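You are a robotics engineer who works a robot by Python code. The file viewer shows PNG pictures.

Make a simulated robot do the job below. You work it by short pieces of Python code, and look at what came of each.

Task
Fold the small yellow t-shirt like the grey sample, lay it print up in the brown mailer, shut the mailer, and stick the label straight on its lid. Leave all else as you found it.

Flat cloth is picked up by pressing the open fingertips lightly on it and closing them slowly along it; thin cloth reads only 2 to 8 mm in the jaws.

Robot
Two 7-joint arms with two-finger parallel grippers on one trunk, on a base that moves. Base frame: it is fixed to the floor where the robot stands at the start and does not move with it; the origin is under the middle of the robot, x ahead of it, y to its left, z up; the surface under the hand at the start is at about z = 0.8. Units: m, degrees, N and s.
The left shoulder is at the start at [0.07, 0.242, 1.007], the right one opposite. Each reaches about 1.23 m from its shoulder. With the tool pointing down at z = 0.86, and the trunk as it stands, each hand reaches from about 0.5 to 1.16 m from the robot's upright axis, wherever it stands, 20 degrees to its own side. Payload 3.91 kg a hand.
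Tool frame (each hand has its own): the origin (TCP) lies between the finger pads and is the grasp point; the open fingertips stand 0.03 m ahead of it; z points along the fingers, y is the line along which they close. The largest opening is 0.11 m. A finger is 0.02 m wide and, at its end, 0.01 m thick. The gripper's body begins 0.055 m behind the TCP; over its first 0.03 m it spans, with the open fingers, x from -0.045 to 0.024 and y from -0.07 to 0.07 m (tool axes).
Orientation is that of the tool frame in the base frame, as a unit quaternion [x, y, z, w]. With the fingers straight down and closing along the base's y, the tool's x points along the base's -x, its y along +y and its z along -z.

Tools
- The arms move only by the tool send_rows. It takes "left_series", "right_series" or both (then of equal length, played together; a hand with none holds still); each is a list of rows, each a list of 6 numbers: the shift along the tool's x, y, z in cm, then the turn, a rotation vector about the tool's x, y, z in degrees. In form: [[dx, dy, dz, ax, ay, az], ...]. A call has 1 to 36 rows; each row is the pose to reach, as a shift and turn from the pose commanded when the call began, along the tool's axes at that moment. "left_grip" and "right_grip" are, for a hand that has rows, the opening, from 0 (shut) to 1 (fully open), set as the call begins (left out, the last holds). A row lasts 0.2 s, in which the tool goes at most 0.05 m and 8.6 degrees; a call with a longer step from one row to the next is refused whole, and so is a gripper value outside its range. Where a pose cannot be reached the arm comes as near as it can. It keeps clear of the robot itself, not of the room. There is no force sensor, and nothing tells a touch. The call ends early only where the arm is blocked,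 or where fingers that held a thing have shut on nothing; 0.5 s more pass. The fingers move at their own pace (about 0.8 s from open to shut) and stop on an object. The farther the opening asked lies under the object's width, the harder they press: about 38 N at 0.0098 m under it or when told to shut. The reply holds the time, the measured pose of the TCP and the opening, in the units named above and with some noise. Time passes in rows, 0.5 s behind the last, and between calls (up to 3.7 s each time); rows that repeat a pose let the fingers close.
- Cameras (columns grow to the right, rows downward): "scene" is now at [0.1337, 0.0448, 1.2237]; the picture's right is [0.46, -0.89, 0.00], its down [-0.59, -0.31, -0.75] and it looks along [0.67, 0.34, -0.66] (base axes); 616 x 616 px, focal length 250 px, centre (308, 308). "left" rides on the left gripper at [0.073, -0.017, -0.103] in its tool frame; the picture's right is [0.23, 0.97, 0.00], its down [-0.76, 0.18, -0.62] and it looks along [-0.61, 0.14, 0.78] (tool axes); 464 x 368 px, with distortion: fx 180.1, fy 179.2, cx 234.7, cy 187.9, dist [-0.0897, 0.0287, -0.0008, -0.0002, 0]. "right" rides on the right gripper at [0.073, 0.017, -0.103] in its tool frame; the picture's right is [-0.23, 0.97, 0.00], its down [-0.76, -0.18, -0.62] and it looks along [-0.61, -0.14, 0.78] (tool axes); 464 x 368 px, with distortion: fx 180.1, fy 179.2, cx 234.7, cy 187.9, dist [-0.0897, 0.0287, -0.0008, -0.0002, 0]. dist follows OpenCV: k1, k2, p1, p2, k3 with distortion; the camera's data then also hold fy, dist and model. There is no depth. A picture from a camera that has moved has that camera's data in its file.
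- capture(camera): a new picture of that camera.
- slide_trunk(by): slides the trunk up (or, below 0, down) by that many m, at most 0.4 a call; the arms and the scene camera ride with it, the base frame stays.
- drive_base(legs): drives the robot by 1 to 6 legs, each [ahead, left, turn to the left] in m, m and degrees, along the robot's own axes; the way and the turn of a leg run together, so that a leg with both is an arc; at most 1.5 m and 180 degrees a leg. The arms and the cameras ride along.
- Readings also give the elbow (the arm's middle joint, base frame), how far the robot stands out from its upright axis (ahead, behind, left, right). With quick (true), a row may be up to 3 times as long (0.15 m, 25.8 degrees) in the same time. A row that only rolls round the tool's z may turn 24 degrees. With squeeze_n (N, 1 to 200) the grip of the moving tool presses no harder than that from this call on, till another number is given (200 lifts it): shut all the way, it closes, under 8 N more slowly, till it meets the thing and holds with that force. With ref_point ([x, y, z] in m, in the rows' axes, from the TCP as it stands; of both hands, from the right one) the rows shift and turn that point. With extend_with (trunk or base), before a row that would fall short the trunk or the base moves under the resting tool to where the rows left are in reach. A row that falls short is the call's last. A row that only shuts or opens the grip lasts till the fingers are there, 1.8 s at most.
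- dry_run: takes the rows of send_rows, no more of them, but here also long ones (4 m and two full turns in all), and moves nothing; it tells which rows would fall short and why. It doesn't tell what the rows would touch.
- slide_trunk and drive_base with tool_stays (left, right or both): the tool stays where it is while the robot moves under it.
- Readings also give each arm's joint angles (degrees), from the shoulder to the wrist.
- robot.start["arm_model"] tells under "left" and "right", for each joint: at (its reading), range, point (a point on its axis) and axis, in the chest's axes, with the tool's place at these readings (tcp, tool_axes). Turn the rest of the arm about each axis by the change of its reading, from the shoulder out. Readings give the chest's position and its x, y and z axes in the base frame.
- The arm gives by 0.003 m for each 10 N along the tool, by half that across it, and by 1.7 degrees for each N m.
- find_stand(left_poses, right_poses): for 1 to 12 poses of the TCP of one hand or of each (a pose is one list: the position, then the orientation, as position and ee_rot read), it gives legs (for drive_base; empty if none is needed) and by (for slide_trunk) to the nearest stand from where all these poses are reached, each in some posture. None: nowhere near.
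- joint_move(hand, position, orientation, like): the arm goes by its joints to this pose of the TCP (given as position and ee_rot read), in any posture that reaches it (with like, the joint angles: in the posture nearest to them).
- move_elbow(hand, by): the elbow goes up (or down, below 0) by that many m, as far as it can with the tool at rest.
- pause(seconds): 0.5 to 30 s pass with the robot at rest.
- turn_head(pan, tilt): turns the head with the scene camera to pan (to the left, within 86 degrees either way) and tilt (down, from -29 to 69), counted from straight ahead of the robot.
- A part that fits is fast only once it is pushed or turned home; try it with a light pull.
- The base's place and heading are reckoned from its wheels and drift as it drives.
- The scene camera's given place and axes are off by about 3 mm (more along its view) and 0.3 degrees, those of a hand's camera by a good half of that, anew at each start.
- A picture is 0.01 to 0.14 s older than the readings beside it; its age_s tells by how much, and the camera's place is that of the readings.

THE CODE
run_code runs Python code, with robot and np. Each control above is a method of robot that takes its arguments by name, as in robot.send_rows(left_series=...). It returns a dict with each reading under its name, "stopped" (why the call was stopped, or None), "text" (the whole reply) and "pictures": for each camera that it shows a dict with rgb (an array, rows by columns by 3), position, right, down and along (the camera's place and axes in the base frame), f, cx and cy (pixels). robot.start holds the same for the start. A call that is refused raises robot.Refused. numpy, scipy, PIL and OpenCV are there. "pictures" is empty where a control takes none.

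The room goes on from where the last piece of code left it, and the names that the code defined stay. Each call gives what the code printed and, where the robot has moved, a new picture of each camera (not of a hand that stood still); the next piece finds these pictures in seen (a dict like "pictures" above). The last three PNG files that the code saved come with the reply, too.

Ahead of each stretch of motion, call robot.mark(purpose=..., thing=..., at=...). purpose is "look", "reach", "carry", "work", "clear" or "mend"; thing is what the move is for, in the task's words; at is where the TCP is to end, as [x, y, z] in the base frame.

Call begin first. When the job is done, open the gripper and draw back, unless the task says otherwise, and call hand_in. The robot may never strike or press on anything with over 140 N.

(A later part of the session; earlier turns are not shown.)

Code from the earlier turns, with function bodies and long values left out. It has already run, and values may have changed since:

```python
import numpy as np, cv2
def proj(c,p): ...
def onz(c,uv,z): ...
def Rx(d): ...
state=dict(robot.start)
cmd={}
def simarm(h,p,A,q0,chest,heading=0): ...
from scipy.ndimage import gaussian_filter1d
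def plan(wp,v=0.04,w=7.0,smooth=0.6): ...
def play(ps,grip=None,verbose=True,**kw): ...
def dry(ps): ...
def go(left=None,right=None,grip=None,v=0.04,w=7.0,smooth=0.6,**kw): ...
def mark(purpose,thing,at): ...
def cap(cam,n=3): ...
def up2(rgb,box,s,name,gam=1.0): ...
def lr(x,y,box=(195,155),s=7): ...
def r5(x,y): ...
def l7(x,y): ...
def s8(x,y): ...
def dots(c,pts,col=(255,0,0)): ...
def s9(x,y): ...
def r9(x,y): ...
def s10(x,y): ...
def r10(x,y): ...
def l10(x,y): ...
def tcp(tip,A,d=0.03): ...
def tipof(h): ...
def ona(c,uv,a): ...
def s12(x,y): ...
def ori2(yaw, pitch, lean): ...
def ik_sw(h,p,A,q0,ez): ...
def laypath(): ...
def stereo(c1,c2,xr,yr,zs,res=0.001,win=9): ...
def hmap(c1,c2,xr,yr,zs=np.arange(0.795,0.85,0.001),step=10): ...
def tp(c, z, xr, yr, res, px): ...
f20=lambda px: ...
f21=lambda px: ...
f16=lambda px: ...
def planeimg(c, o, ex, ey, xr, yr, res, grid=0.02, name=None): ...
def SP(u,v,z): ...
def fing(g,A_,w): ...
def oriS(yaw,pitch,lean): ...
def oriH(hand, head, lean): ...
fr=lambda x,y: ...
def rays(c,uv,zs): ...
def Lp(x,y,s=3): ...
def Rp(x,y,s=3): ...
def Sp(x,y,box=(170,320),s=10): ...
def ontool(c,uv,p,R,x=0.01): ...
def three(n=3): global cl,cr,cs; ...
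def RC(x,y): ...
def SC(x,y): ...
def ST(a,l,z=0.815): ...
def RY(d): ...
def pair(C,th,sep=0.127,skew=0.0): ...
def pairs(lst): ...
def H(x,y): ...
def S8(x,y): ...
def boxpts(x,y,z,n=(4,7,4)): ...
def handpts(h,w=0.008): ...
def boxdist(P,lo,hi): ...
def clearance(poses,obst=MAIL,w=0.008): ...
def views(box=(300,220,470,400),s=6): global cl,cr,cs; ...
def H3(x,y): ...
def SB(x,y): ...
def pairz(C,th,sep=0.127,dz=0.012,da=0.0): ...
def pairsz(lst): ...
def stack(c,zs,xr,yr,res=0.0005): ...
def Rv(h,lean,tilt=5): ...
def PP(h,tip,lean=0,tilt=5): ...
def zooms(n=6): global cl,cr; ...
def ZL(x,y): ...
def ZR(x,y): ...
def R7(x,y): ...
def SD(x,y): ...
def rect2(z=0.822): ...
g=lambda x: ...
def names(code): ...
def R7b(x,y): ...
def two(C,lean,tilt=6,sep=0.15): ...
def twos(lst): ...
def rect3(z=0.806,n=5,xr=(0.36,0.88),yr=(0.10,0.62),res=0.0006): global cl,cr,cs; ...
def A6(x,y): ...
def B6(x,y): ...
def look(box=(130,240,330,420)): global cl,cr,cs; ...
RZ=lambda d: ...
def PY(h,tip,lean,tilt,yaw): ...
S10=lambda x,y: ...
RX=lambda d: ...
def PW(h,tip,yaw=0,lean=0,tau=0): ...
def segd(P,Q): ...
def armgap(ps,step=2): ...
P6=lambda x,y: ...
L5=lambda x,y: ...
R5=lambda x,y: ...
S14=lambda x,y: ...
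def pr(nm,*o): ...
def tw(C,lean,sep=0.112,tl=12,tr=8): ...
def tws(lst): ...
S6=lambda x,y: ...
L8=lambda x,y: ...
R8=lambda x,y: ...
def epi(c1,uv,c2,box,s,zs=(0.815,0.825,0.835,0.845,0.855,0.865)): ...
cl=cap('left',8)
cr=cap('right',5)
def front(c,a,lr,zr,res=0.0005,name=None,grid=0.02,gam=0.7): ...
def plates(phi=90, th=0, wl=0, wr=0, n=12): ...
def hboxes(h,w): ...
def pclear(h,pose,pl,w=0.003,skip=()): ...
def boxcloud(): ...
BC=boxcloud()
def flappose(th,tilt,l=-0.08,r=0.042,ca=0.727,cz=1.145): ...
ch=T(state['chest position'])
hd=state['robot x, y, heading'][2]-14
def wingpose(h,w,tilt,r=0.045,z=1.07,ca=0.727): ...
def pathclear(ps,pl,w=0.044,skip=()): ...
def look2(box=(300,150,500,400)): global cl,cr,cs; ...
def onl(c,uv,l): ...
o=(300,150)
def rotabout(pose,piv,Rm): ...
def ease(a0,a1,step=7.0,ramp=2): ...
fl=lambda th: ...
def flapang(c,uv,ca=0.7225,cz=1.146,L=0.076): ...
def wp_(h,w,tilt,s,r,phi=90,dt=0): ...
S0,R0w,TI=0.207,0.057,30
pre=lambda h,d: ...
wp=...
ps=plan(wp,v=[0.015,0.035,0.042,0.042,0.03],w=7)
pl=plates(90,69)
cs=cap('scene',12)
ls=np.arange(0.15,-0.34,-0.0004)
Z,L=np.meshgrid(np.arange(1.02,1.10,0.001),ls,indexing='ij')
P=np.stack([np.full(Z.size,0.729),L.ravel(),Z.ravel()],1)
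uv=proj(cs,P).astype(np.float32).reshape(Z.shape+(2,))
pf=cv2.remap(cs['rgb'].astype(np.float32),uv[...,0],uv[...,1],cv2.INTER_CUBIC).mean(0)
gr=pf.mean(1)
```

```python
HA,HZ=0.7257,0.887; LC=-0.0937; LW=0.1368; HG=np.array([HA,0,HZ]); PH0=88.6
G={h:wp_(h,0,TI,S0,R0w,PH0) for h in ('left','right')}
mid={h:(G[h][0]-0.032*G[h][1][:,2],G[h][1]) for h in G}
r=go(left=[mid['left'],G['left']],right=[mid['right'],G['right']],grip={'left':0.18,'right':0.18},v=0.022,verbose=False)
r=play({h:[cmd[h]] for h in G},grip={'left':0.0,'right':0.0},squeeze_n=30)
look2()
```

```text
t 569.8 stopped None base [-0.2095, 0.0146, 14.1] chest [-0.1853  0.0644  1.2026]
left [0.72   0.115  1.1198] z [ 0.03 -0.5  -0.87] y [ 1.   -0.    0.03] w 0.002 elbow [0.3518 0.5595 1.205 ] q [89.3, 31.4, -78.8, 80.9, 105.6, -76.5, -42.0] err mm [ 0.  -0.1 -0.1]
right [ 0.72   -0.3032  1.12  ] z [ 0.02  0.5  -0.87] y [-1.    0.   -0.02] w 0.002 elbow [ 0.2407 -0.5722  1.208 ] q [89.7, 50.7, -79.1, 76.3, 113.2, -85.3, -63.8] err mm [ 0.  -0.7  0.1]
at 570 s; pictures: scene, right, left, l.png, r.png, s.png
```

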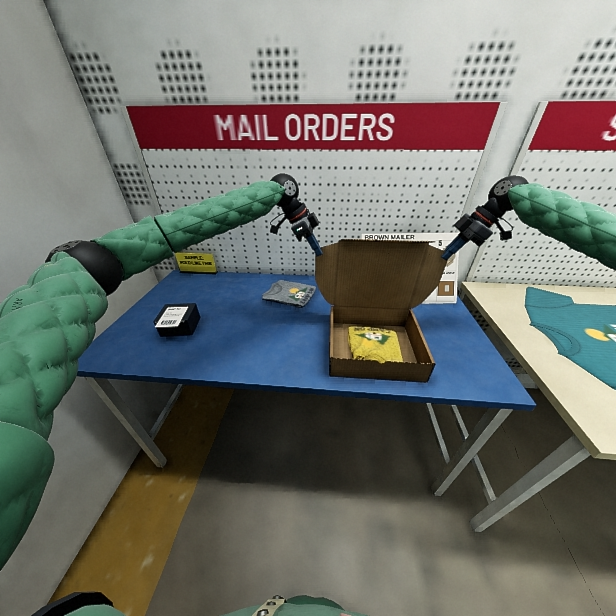

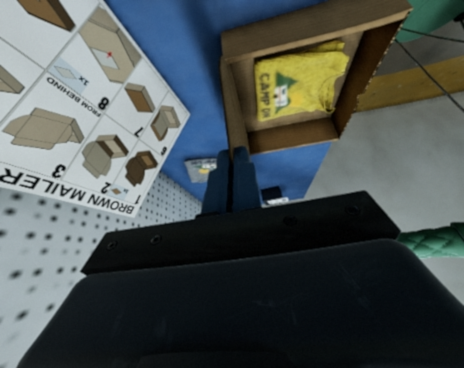

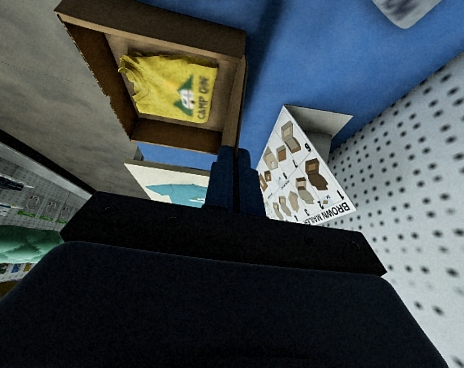

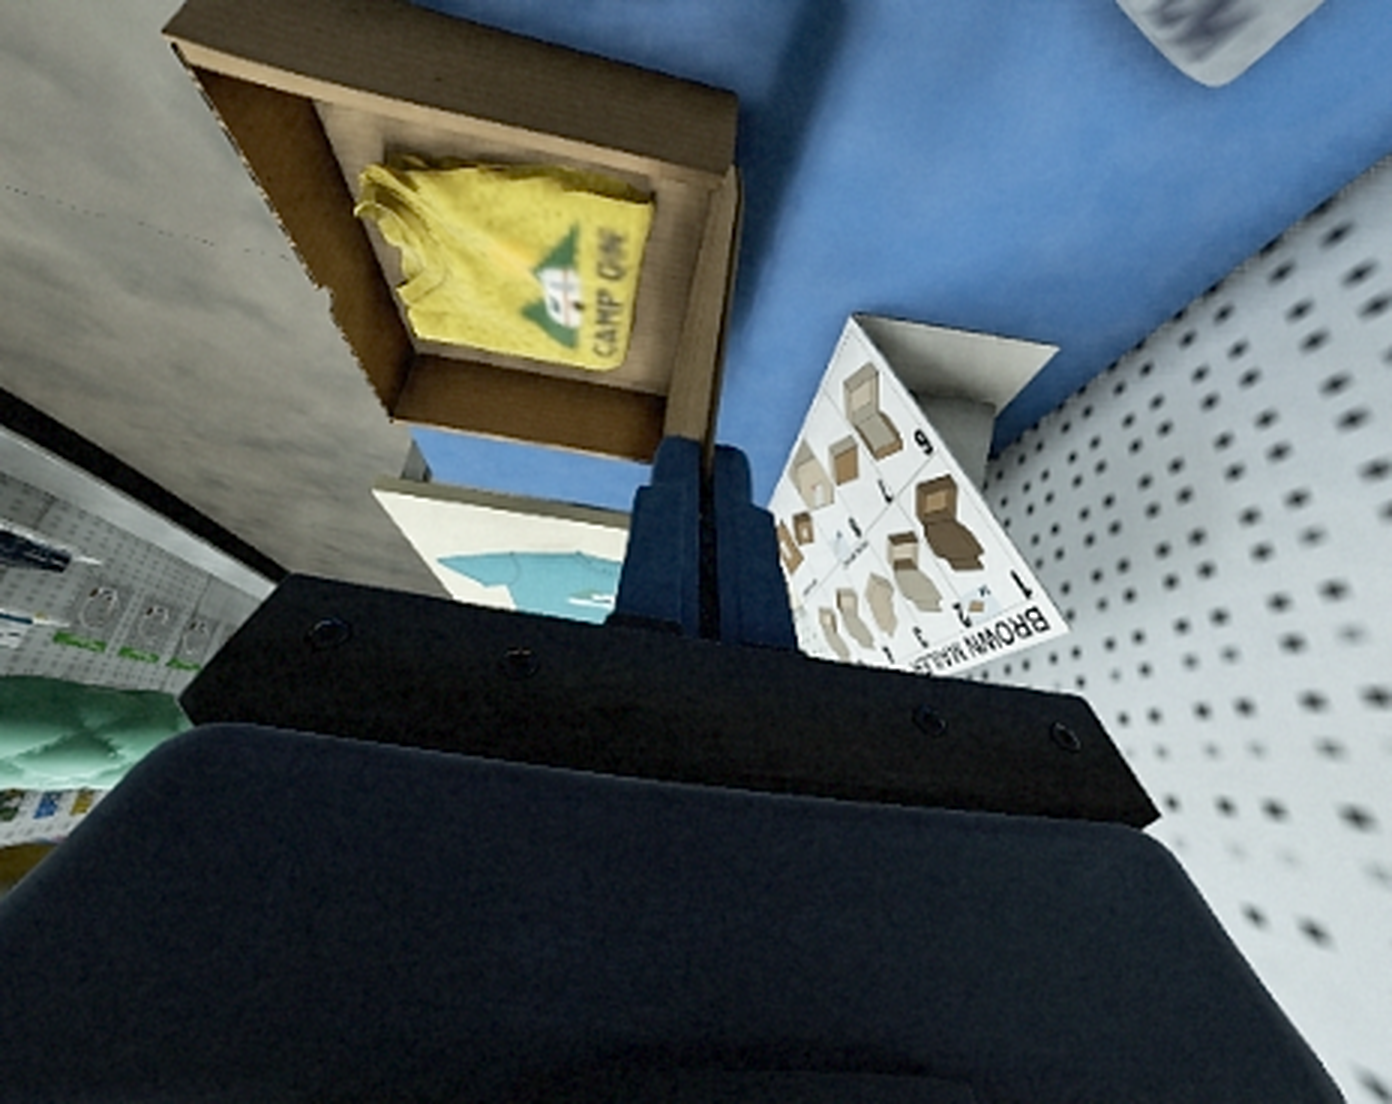

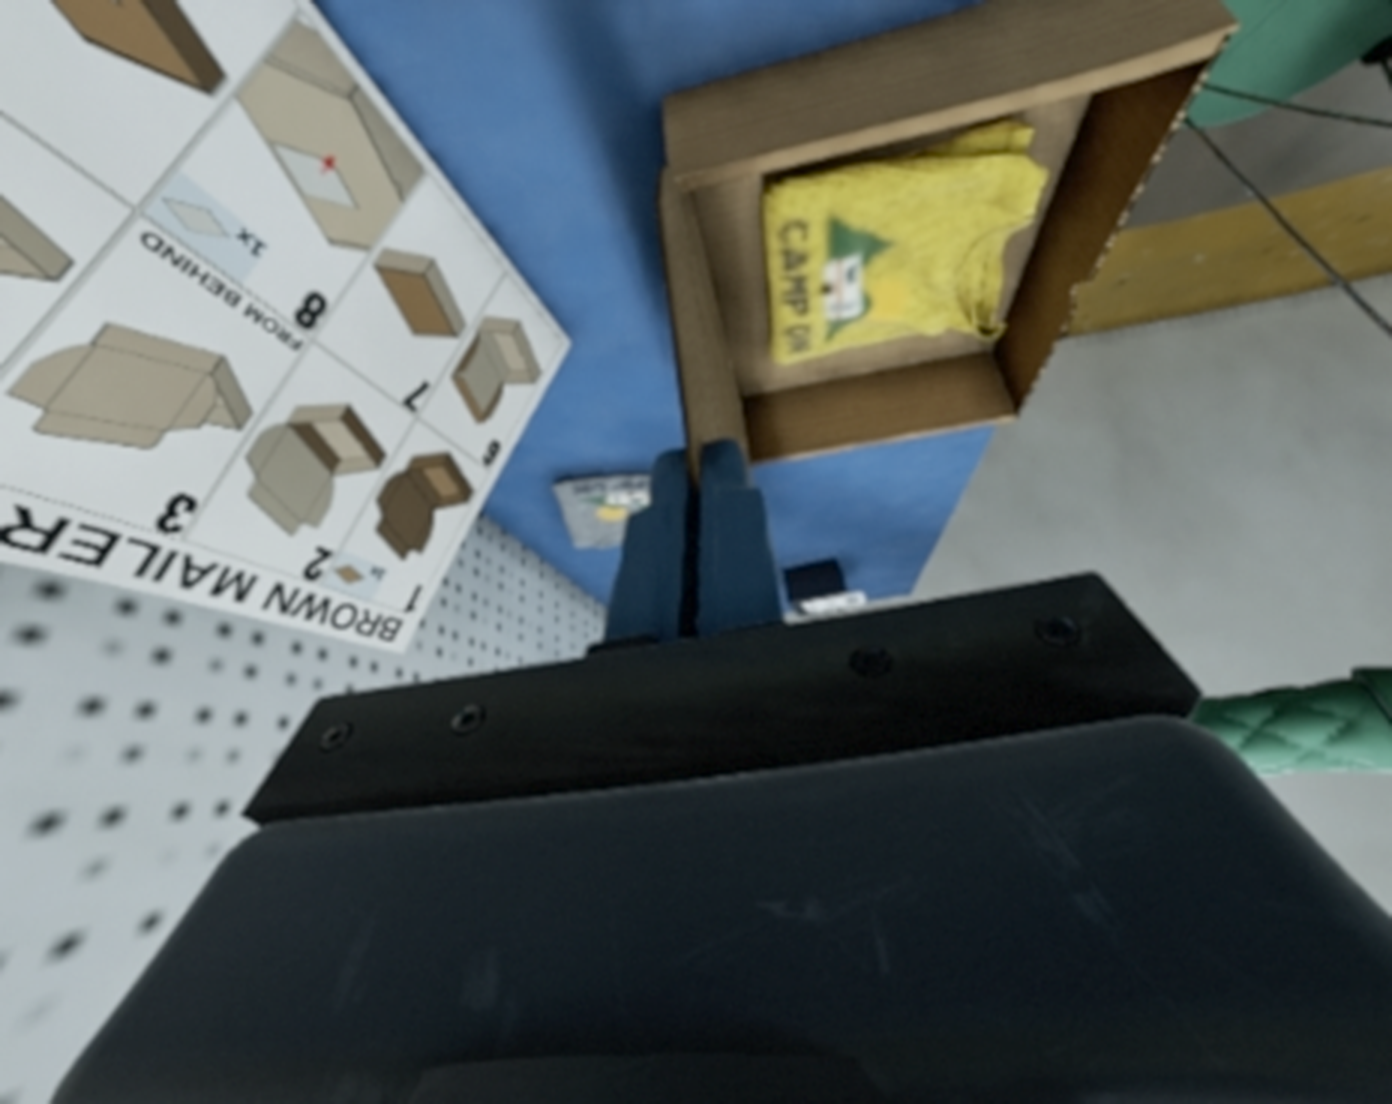

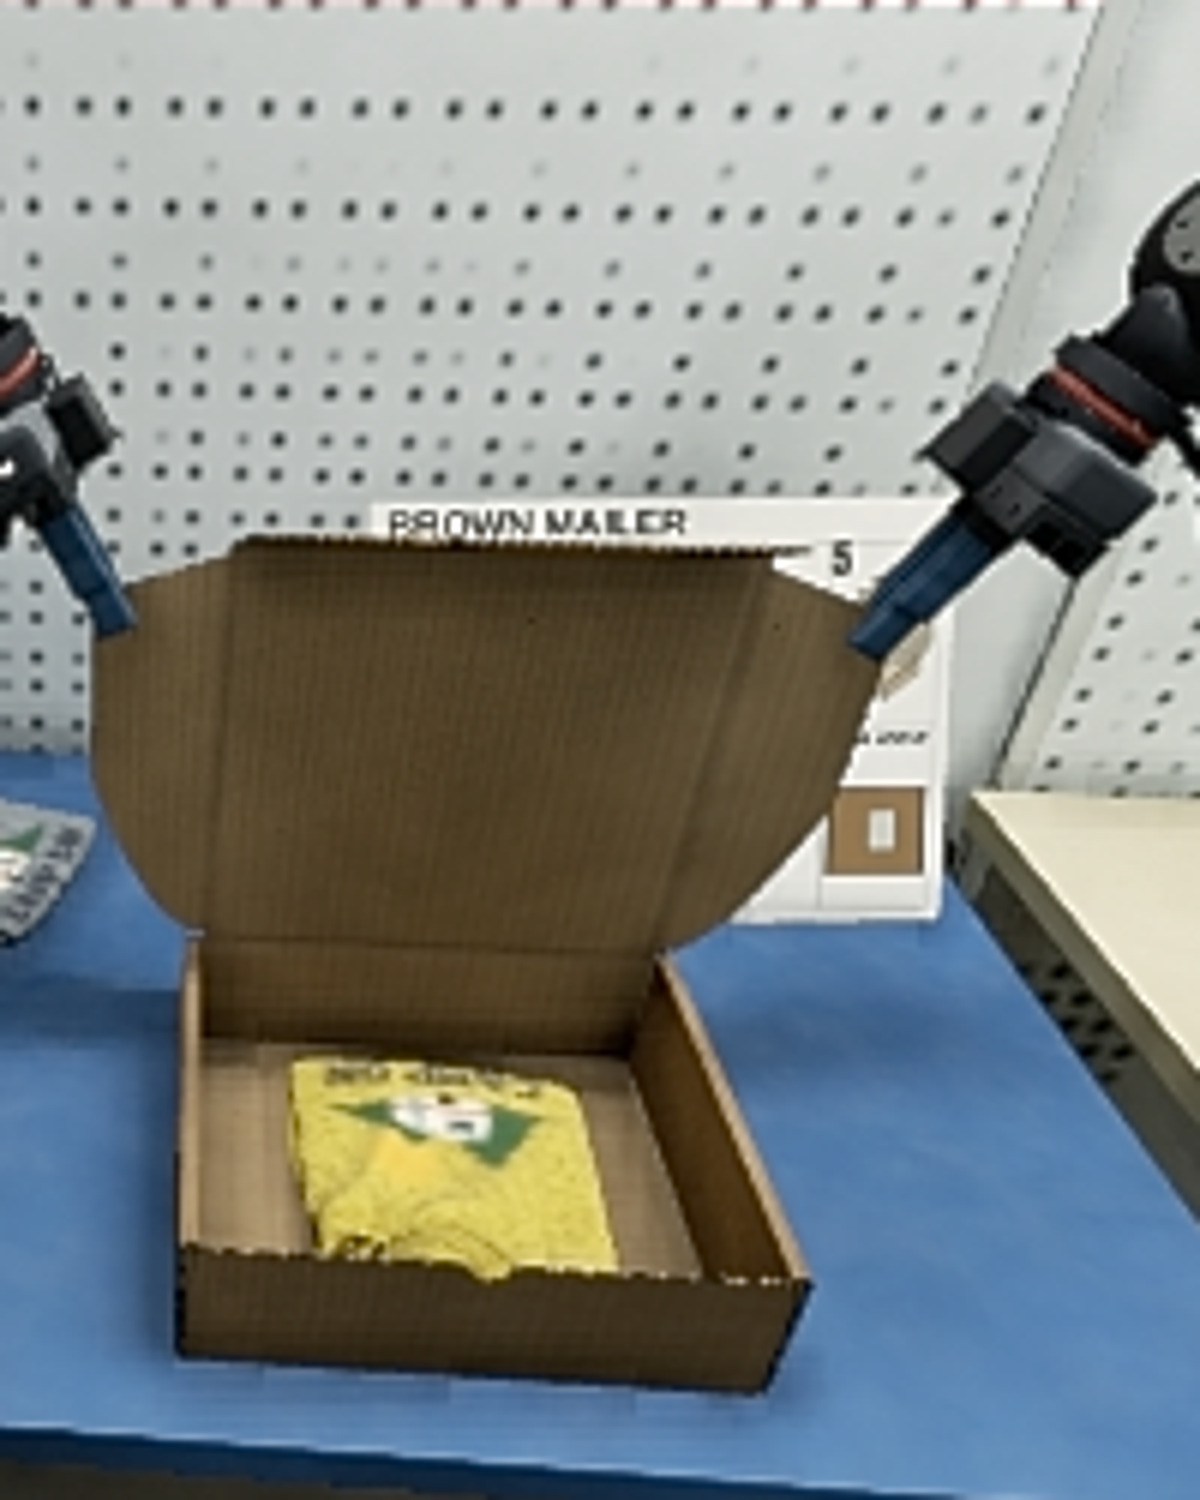

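```python
ss=ease(0,1,6.5/100)
ps={h:[wp_(h,100*s,TI,S0,R0w,PH0-(PH0-79)*s**2) for s in ss] for h in G}
r=dry(ps)
if 'every row' in r['text']:
    mark('work','mailer lid wings',ps['left'][-1][0])
    r=play(ps); look2((280,150,480,400))
o=(280,150)
```

```text
dry: 18 rows; every row is in reach
t 574.1 stopped None base [-0.2095, 0.0146, 14.1] chest [-0.187   0.0637  1.202 ]
left [0.611  0.0306 1.1021] z [ 0.65  0.08 -0.76] y [-0.16  0.99 -0.03] w 0.002 elbow [0.3729 0.5079 1.253 ] q [95.8, 25.5, -91.2, 108.0, 53.9, -89.5, 92.8] err mm [-0.6 -0.  -0.1]
right [ 0.611  -0.2193  1.1026] z [ 0.65 -0.09 -0.75] y [0.17 0.99 0.03] w 0.002 elbow [ 0.1927 -0.6118  1.218 ] q [92.3, 57.4, -86.9, 117.1, 54.7, -78.2, 72.8] err mm [-0.7 -1.3  0.4]
at 574 s; pictures: scene, right, left, l.png, r.png, s.png
```

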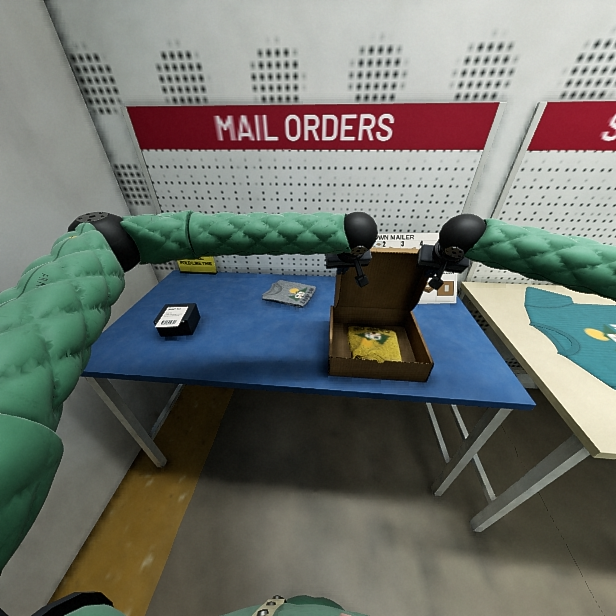

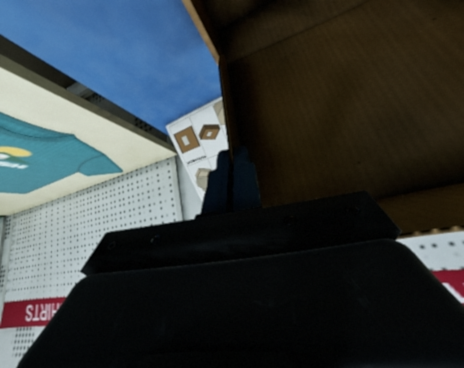

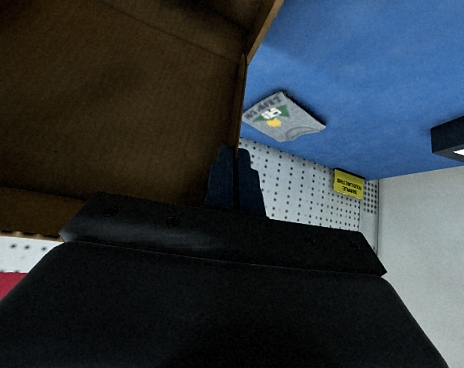

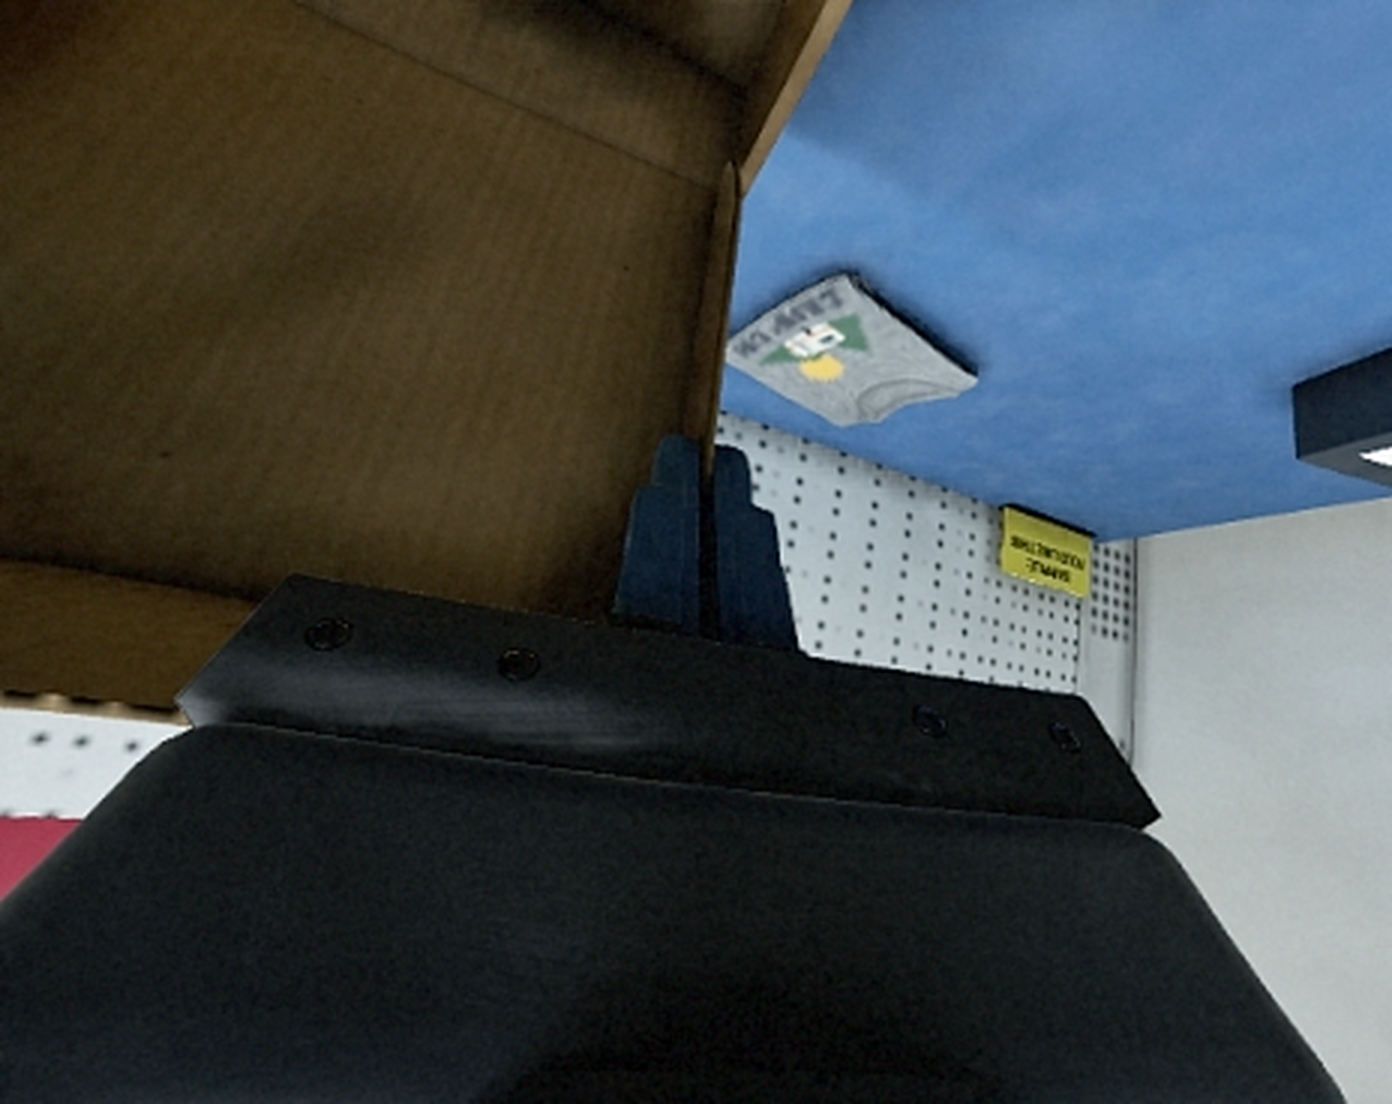

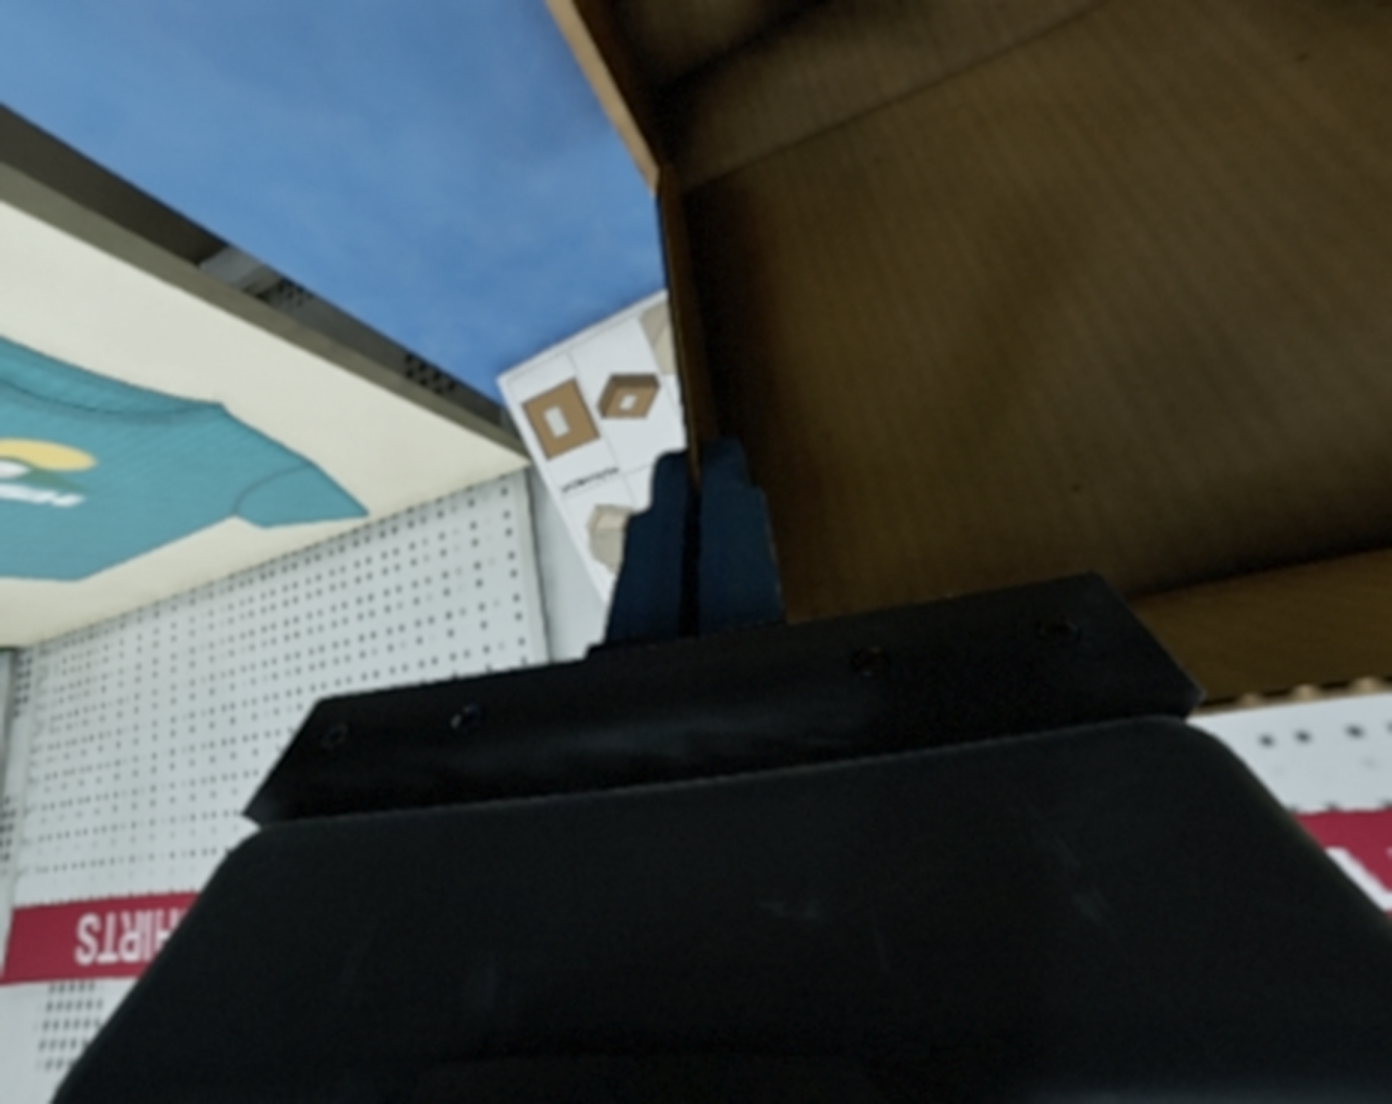

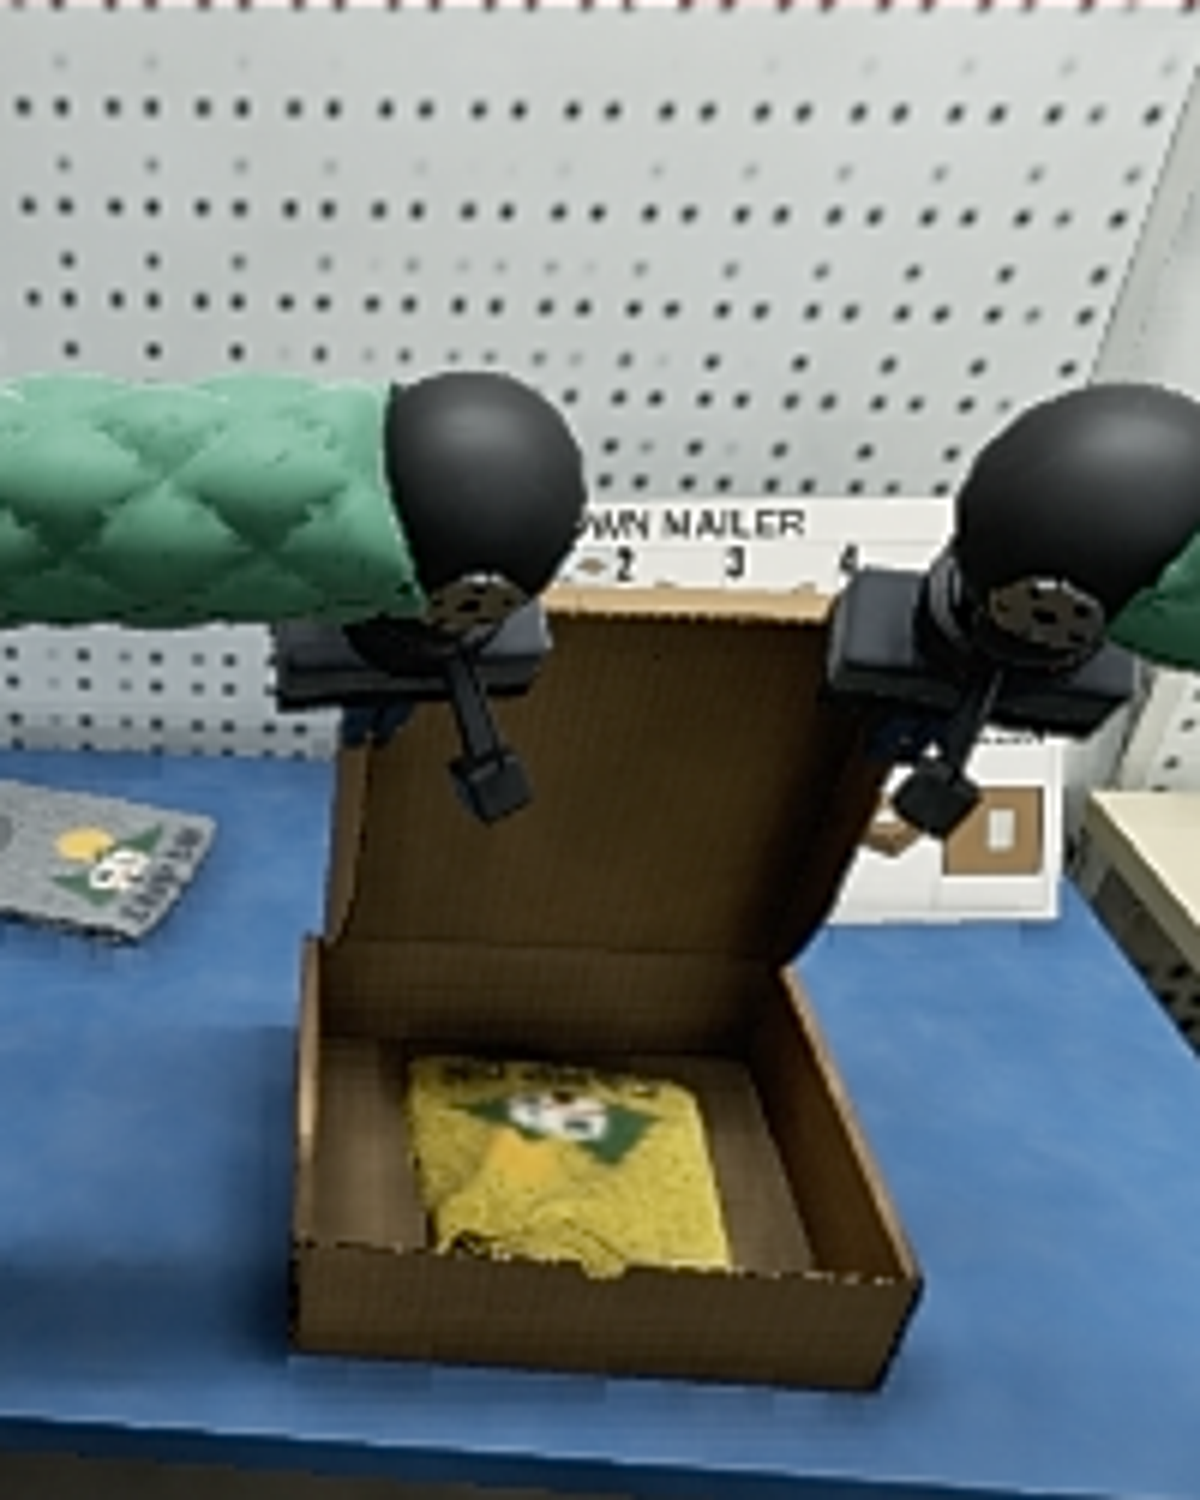

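```python
ps={h:[wp_(h,100,TI,S0,R0w,p_) for p_ in ease(79,40,5.0)] for h in G}
r=dry(ps)
if 'every row' in r['text']:
    mark('work','mailer lid',wp_('left',98,TI,S0,R0w,25)[0])
    r=play(ps); look2((290,230,490,430))
o=(290,230)
```

```text
dry: 10 rows; every row is in reach
t 576.7 stopped None base [-0.2095, 0.0146, 14.0] chest [-0.1889  0.0637  1.1968]
left [0.5012 0.0307 0.982 ] z [ 0.98  0.09 -0.18] y [-0.11  0.98 -0.13] w 0.002 elbow [0.3829 0.4858 1.178 ] q [89.4, 22.7, -111.4, 124.3, 2.4, -104.5, 118.9] err mm [-0.4  0.1 -0.4]
right [ 0.5012 -0.2181  0.9834] z [ 0.98 -0.09 -0.17] y [0.11 0.99 0.13] w 0.002 elbow [ 0.1166 -0.6526  1.117 ] q [72.5, 65.4, -95.0, 134.8, -12.7, -75.2, 104.9] err mm [-0.4 -0.1  1. ]
at 577 s; pictures: scene, right, left, l.png, r.png, s.png
```

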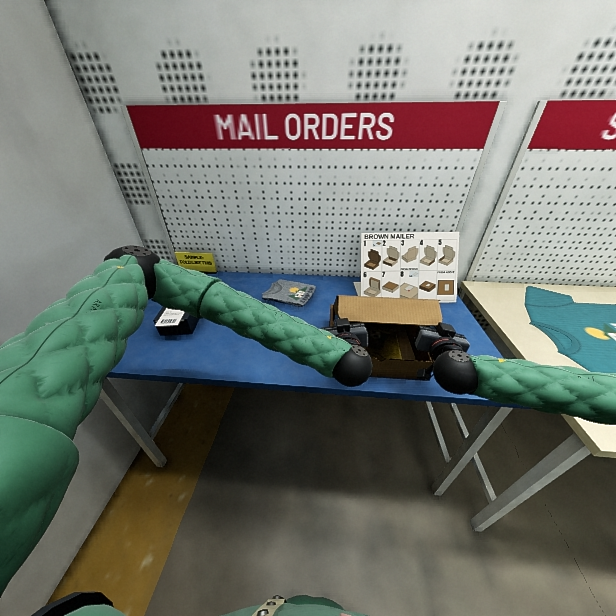

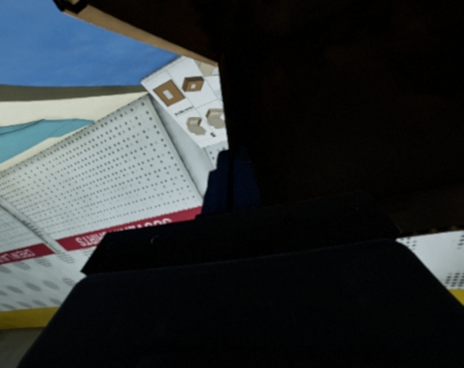

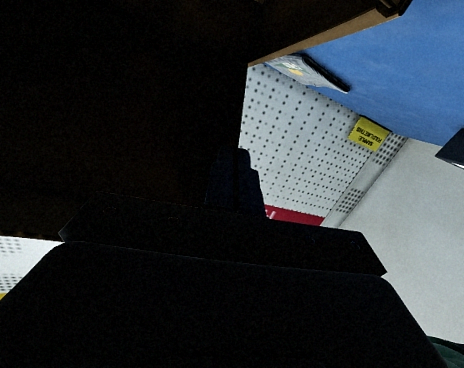

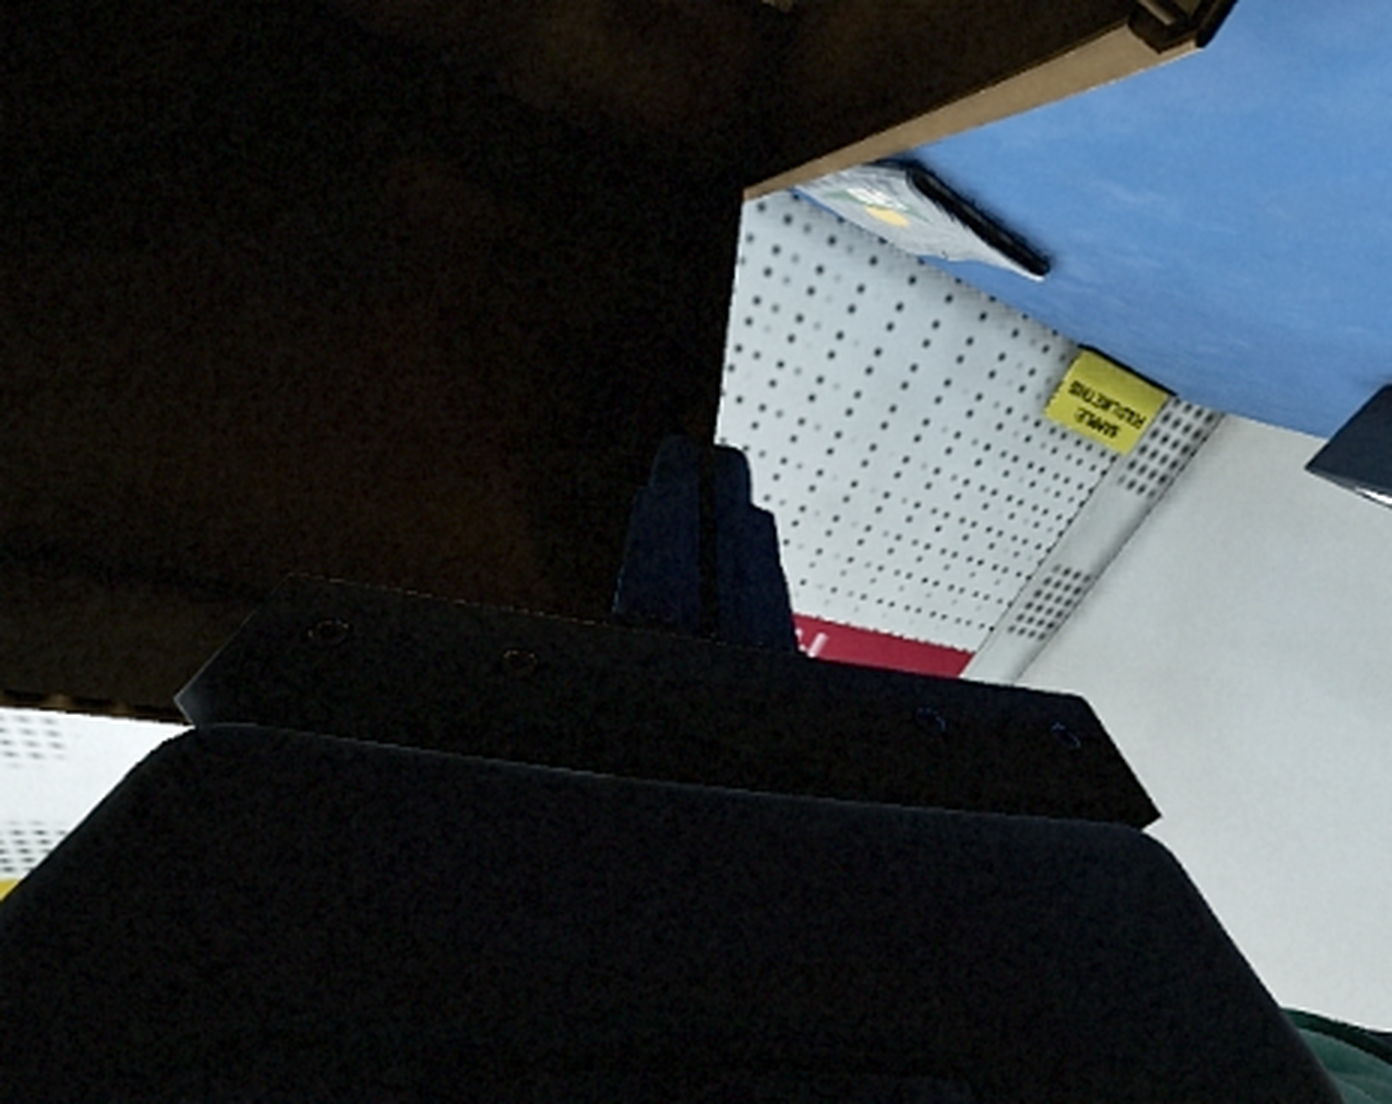

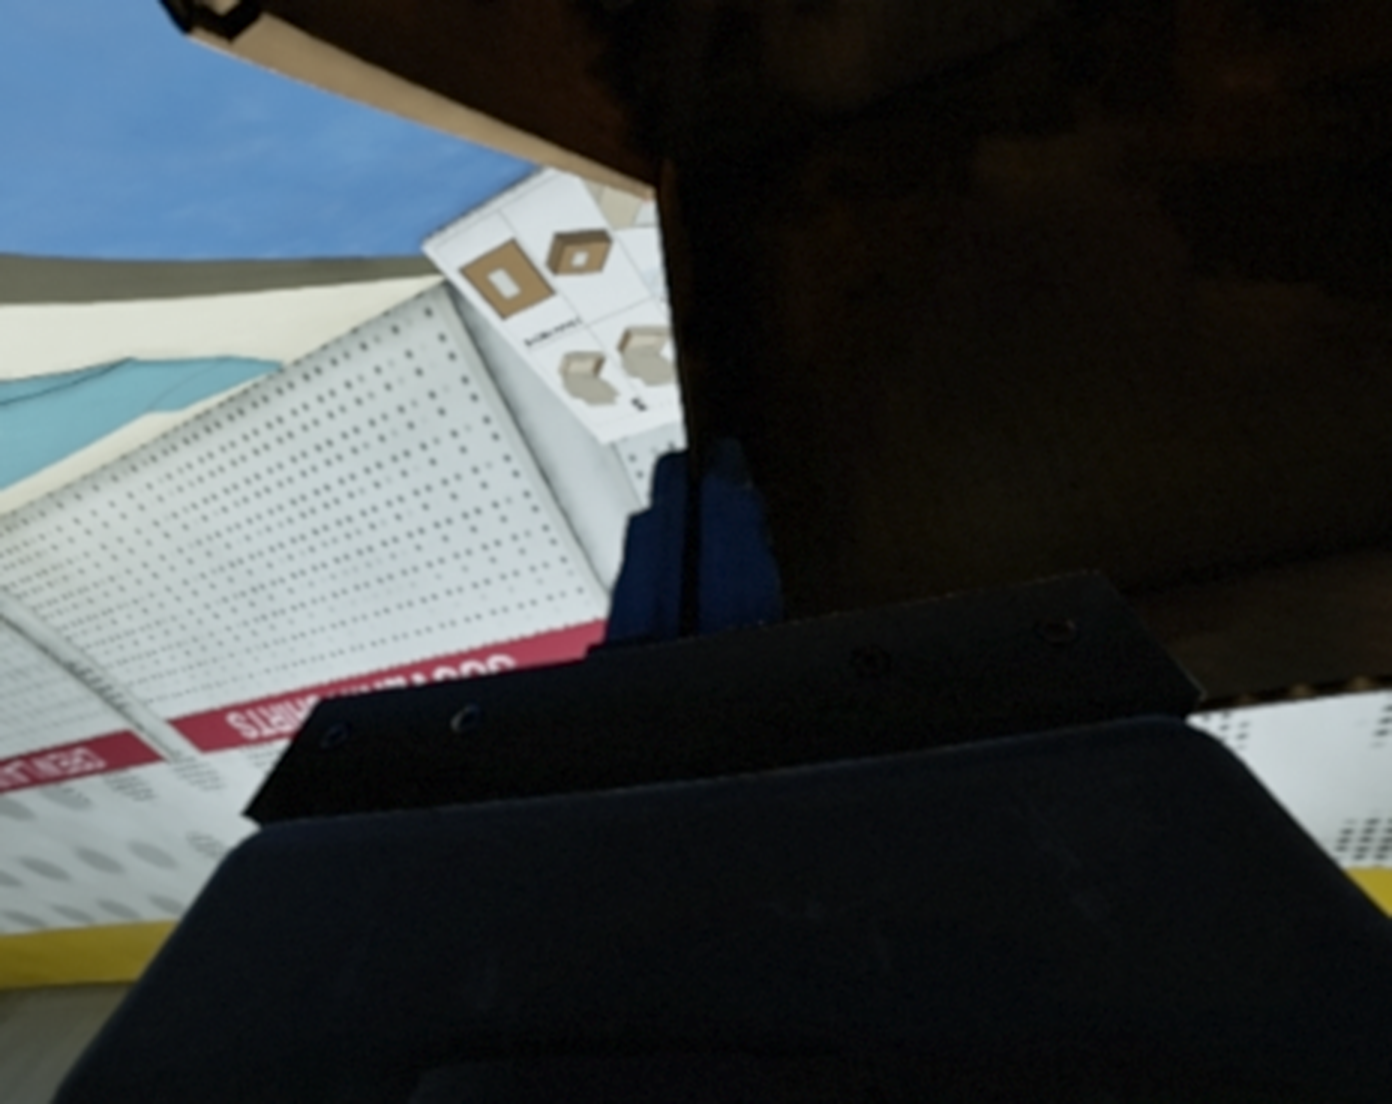

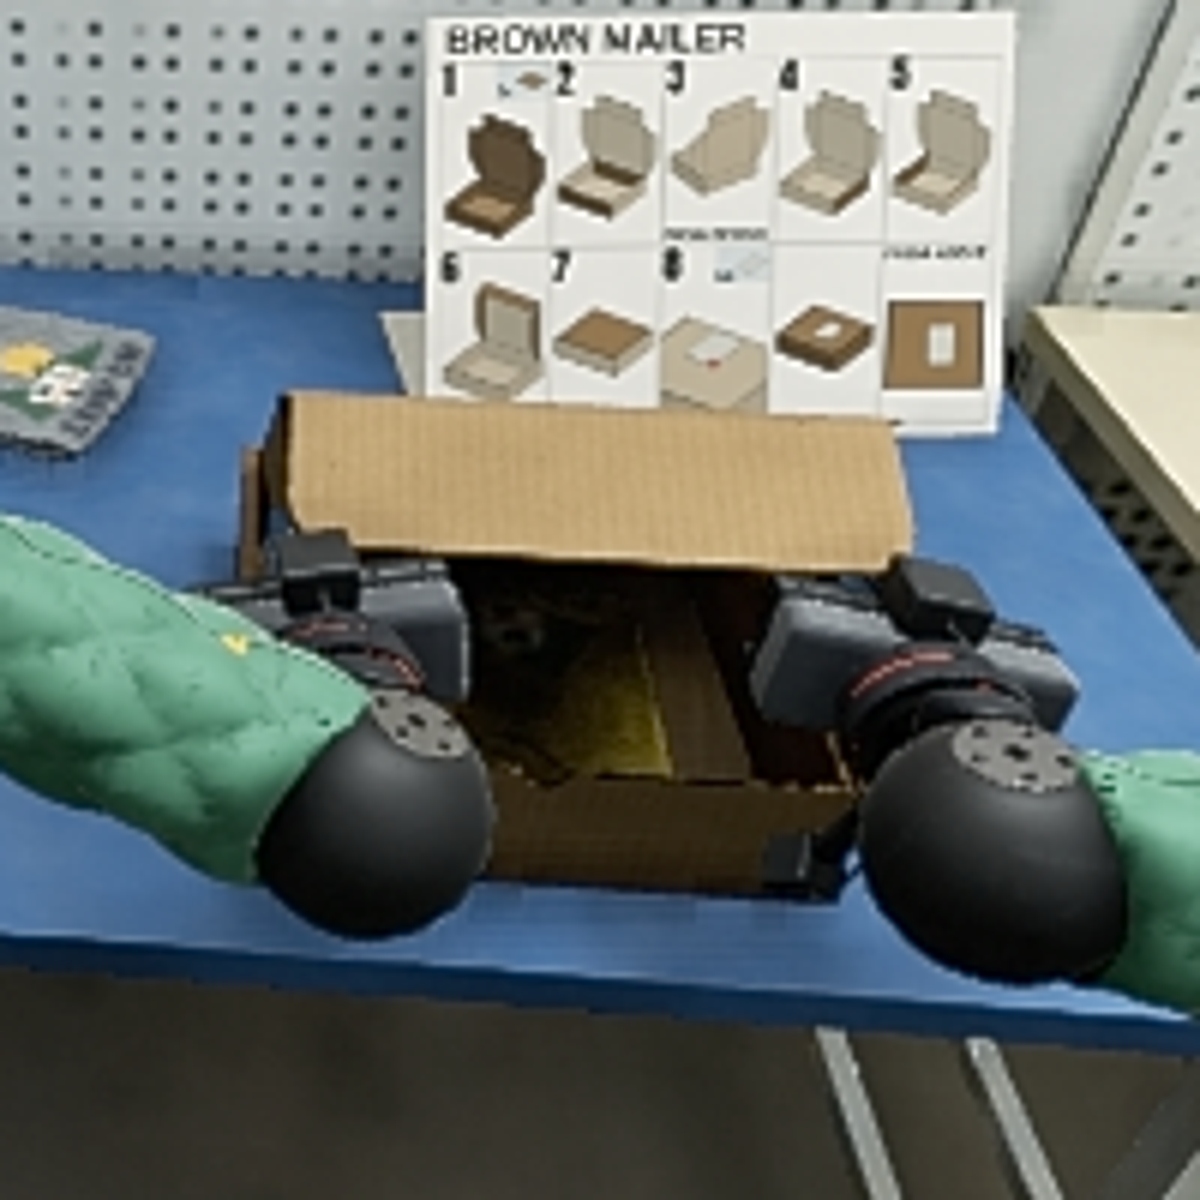

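```python
print('FL',np.round(onz(cl,H3(1205,45),0.886),4),'FR',np.round(onz(cr,H3(188,35),0.886),4))
print('FR scene',np.round(onz(cs,Sp(857,790,o,6),0.886),4),np.round(onz(cs,Sp(600,779,o,6),0.886),4))
ss=ease(0,1,4.0/16,1)
ps={h:[wp_(h,100-6*s**2,TI,S0,R0w,40-16*s) for s in ss] for h in G}
for h in G:
    P=ps[h][-1]; print(h,'tips',np.round(P[0]+0.03*P[1][:,2],3),'cam',np.round(P[0]+P[1]@np.array([0.073,0,-0.103]),3),'wrist',np.round(P[0]-0.19*P[1][:,2],3))
r=dry(ps)
if 'every row' in r['text']:
    r=play(ps); look2((290,230,490,430))
```

```text
FL [0.4635 0.0526 0.886 ] FR [ 0.4639 -0.2427  0.886 ]
FR scene [ 0.4711 -0.2379  0.886 ] [ 0.4679 -0.1177  0.886 ]
left tips [0.513 0.039 0.919] cam [0.389 0.03  0.833] wrist [0.295 0.031 0.896]
right tips [ 0.513 -0.227  0.919] cam [ 0.389 -0.217  0.833] wrist [ 0.295 -0.219  0.896]
dry: 5 rows; every row is in reach
t 578.2 stopped None base [-0.2095, 0.0146, 14.0] chest [-0.1888  0.0637  1.1967]
left [0.4832 0.0387 0.9153] z [0.99 0.03 0.1 ] y [-0.03  1.   -0.06] w 0.002 elbow [0.3812 0.4749 1.12  ] q [83.5, 21.2, -120.7, 120.8, -22.2, -109.3, 117.4] err mm [-0.4  0.7 -0.8]
right [ 0.4835 -0.2254  0.9169] z [ 0.99 -0.04  0.11] y [0.03 1.   0.06] w 0.002 elbow [ 0.103  -0.6492  1.073 ] q [63.2, 64.7, -99.8, 129.5, -43.7, -75.9, 113.5] err mm [-0.1  0.1  0.8]
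at 578 s; pictures: scene, right, left, l.png, r.png, s.png
```

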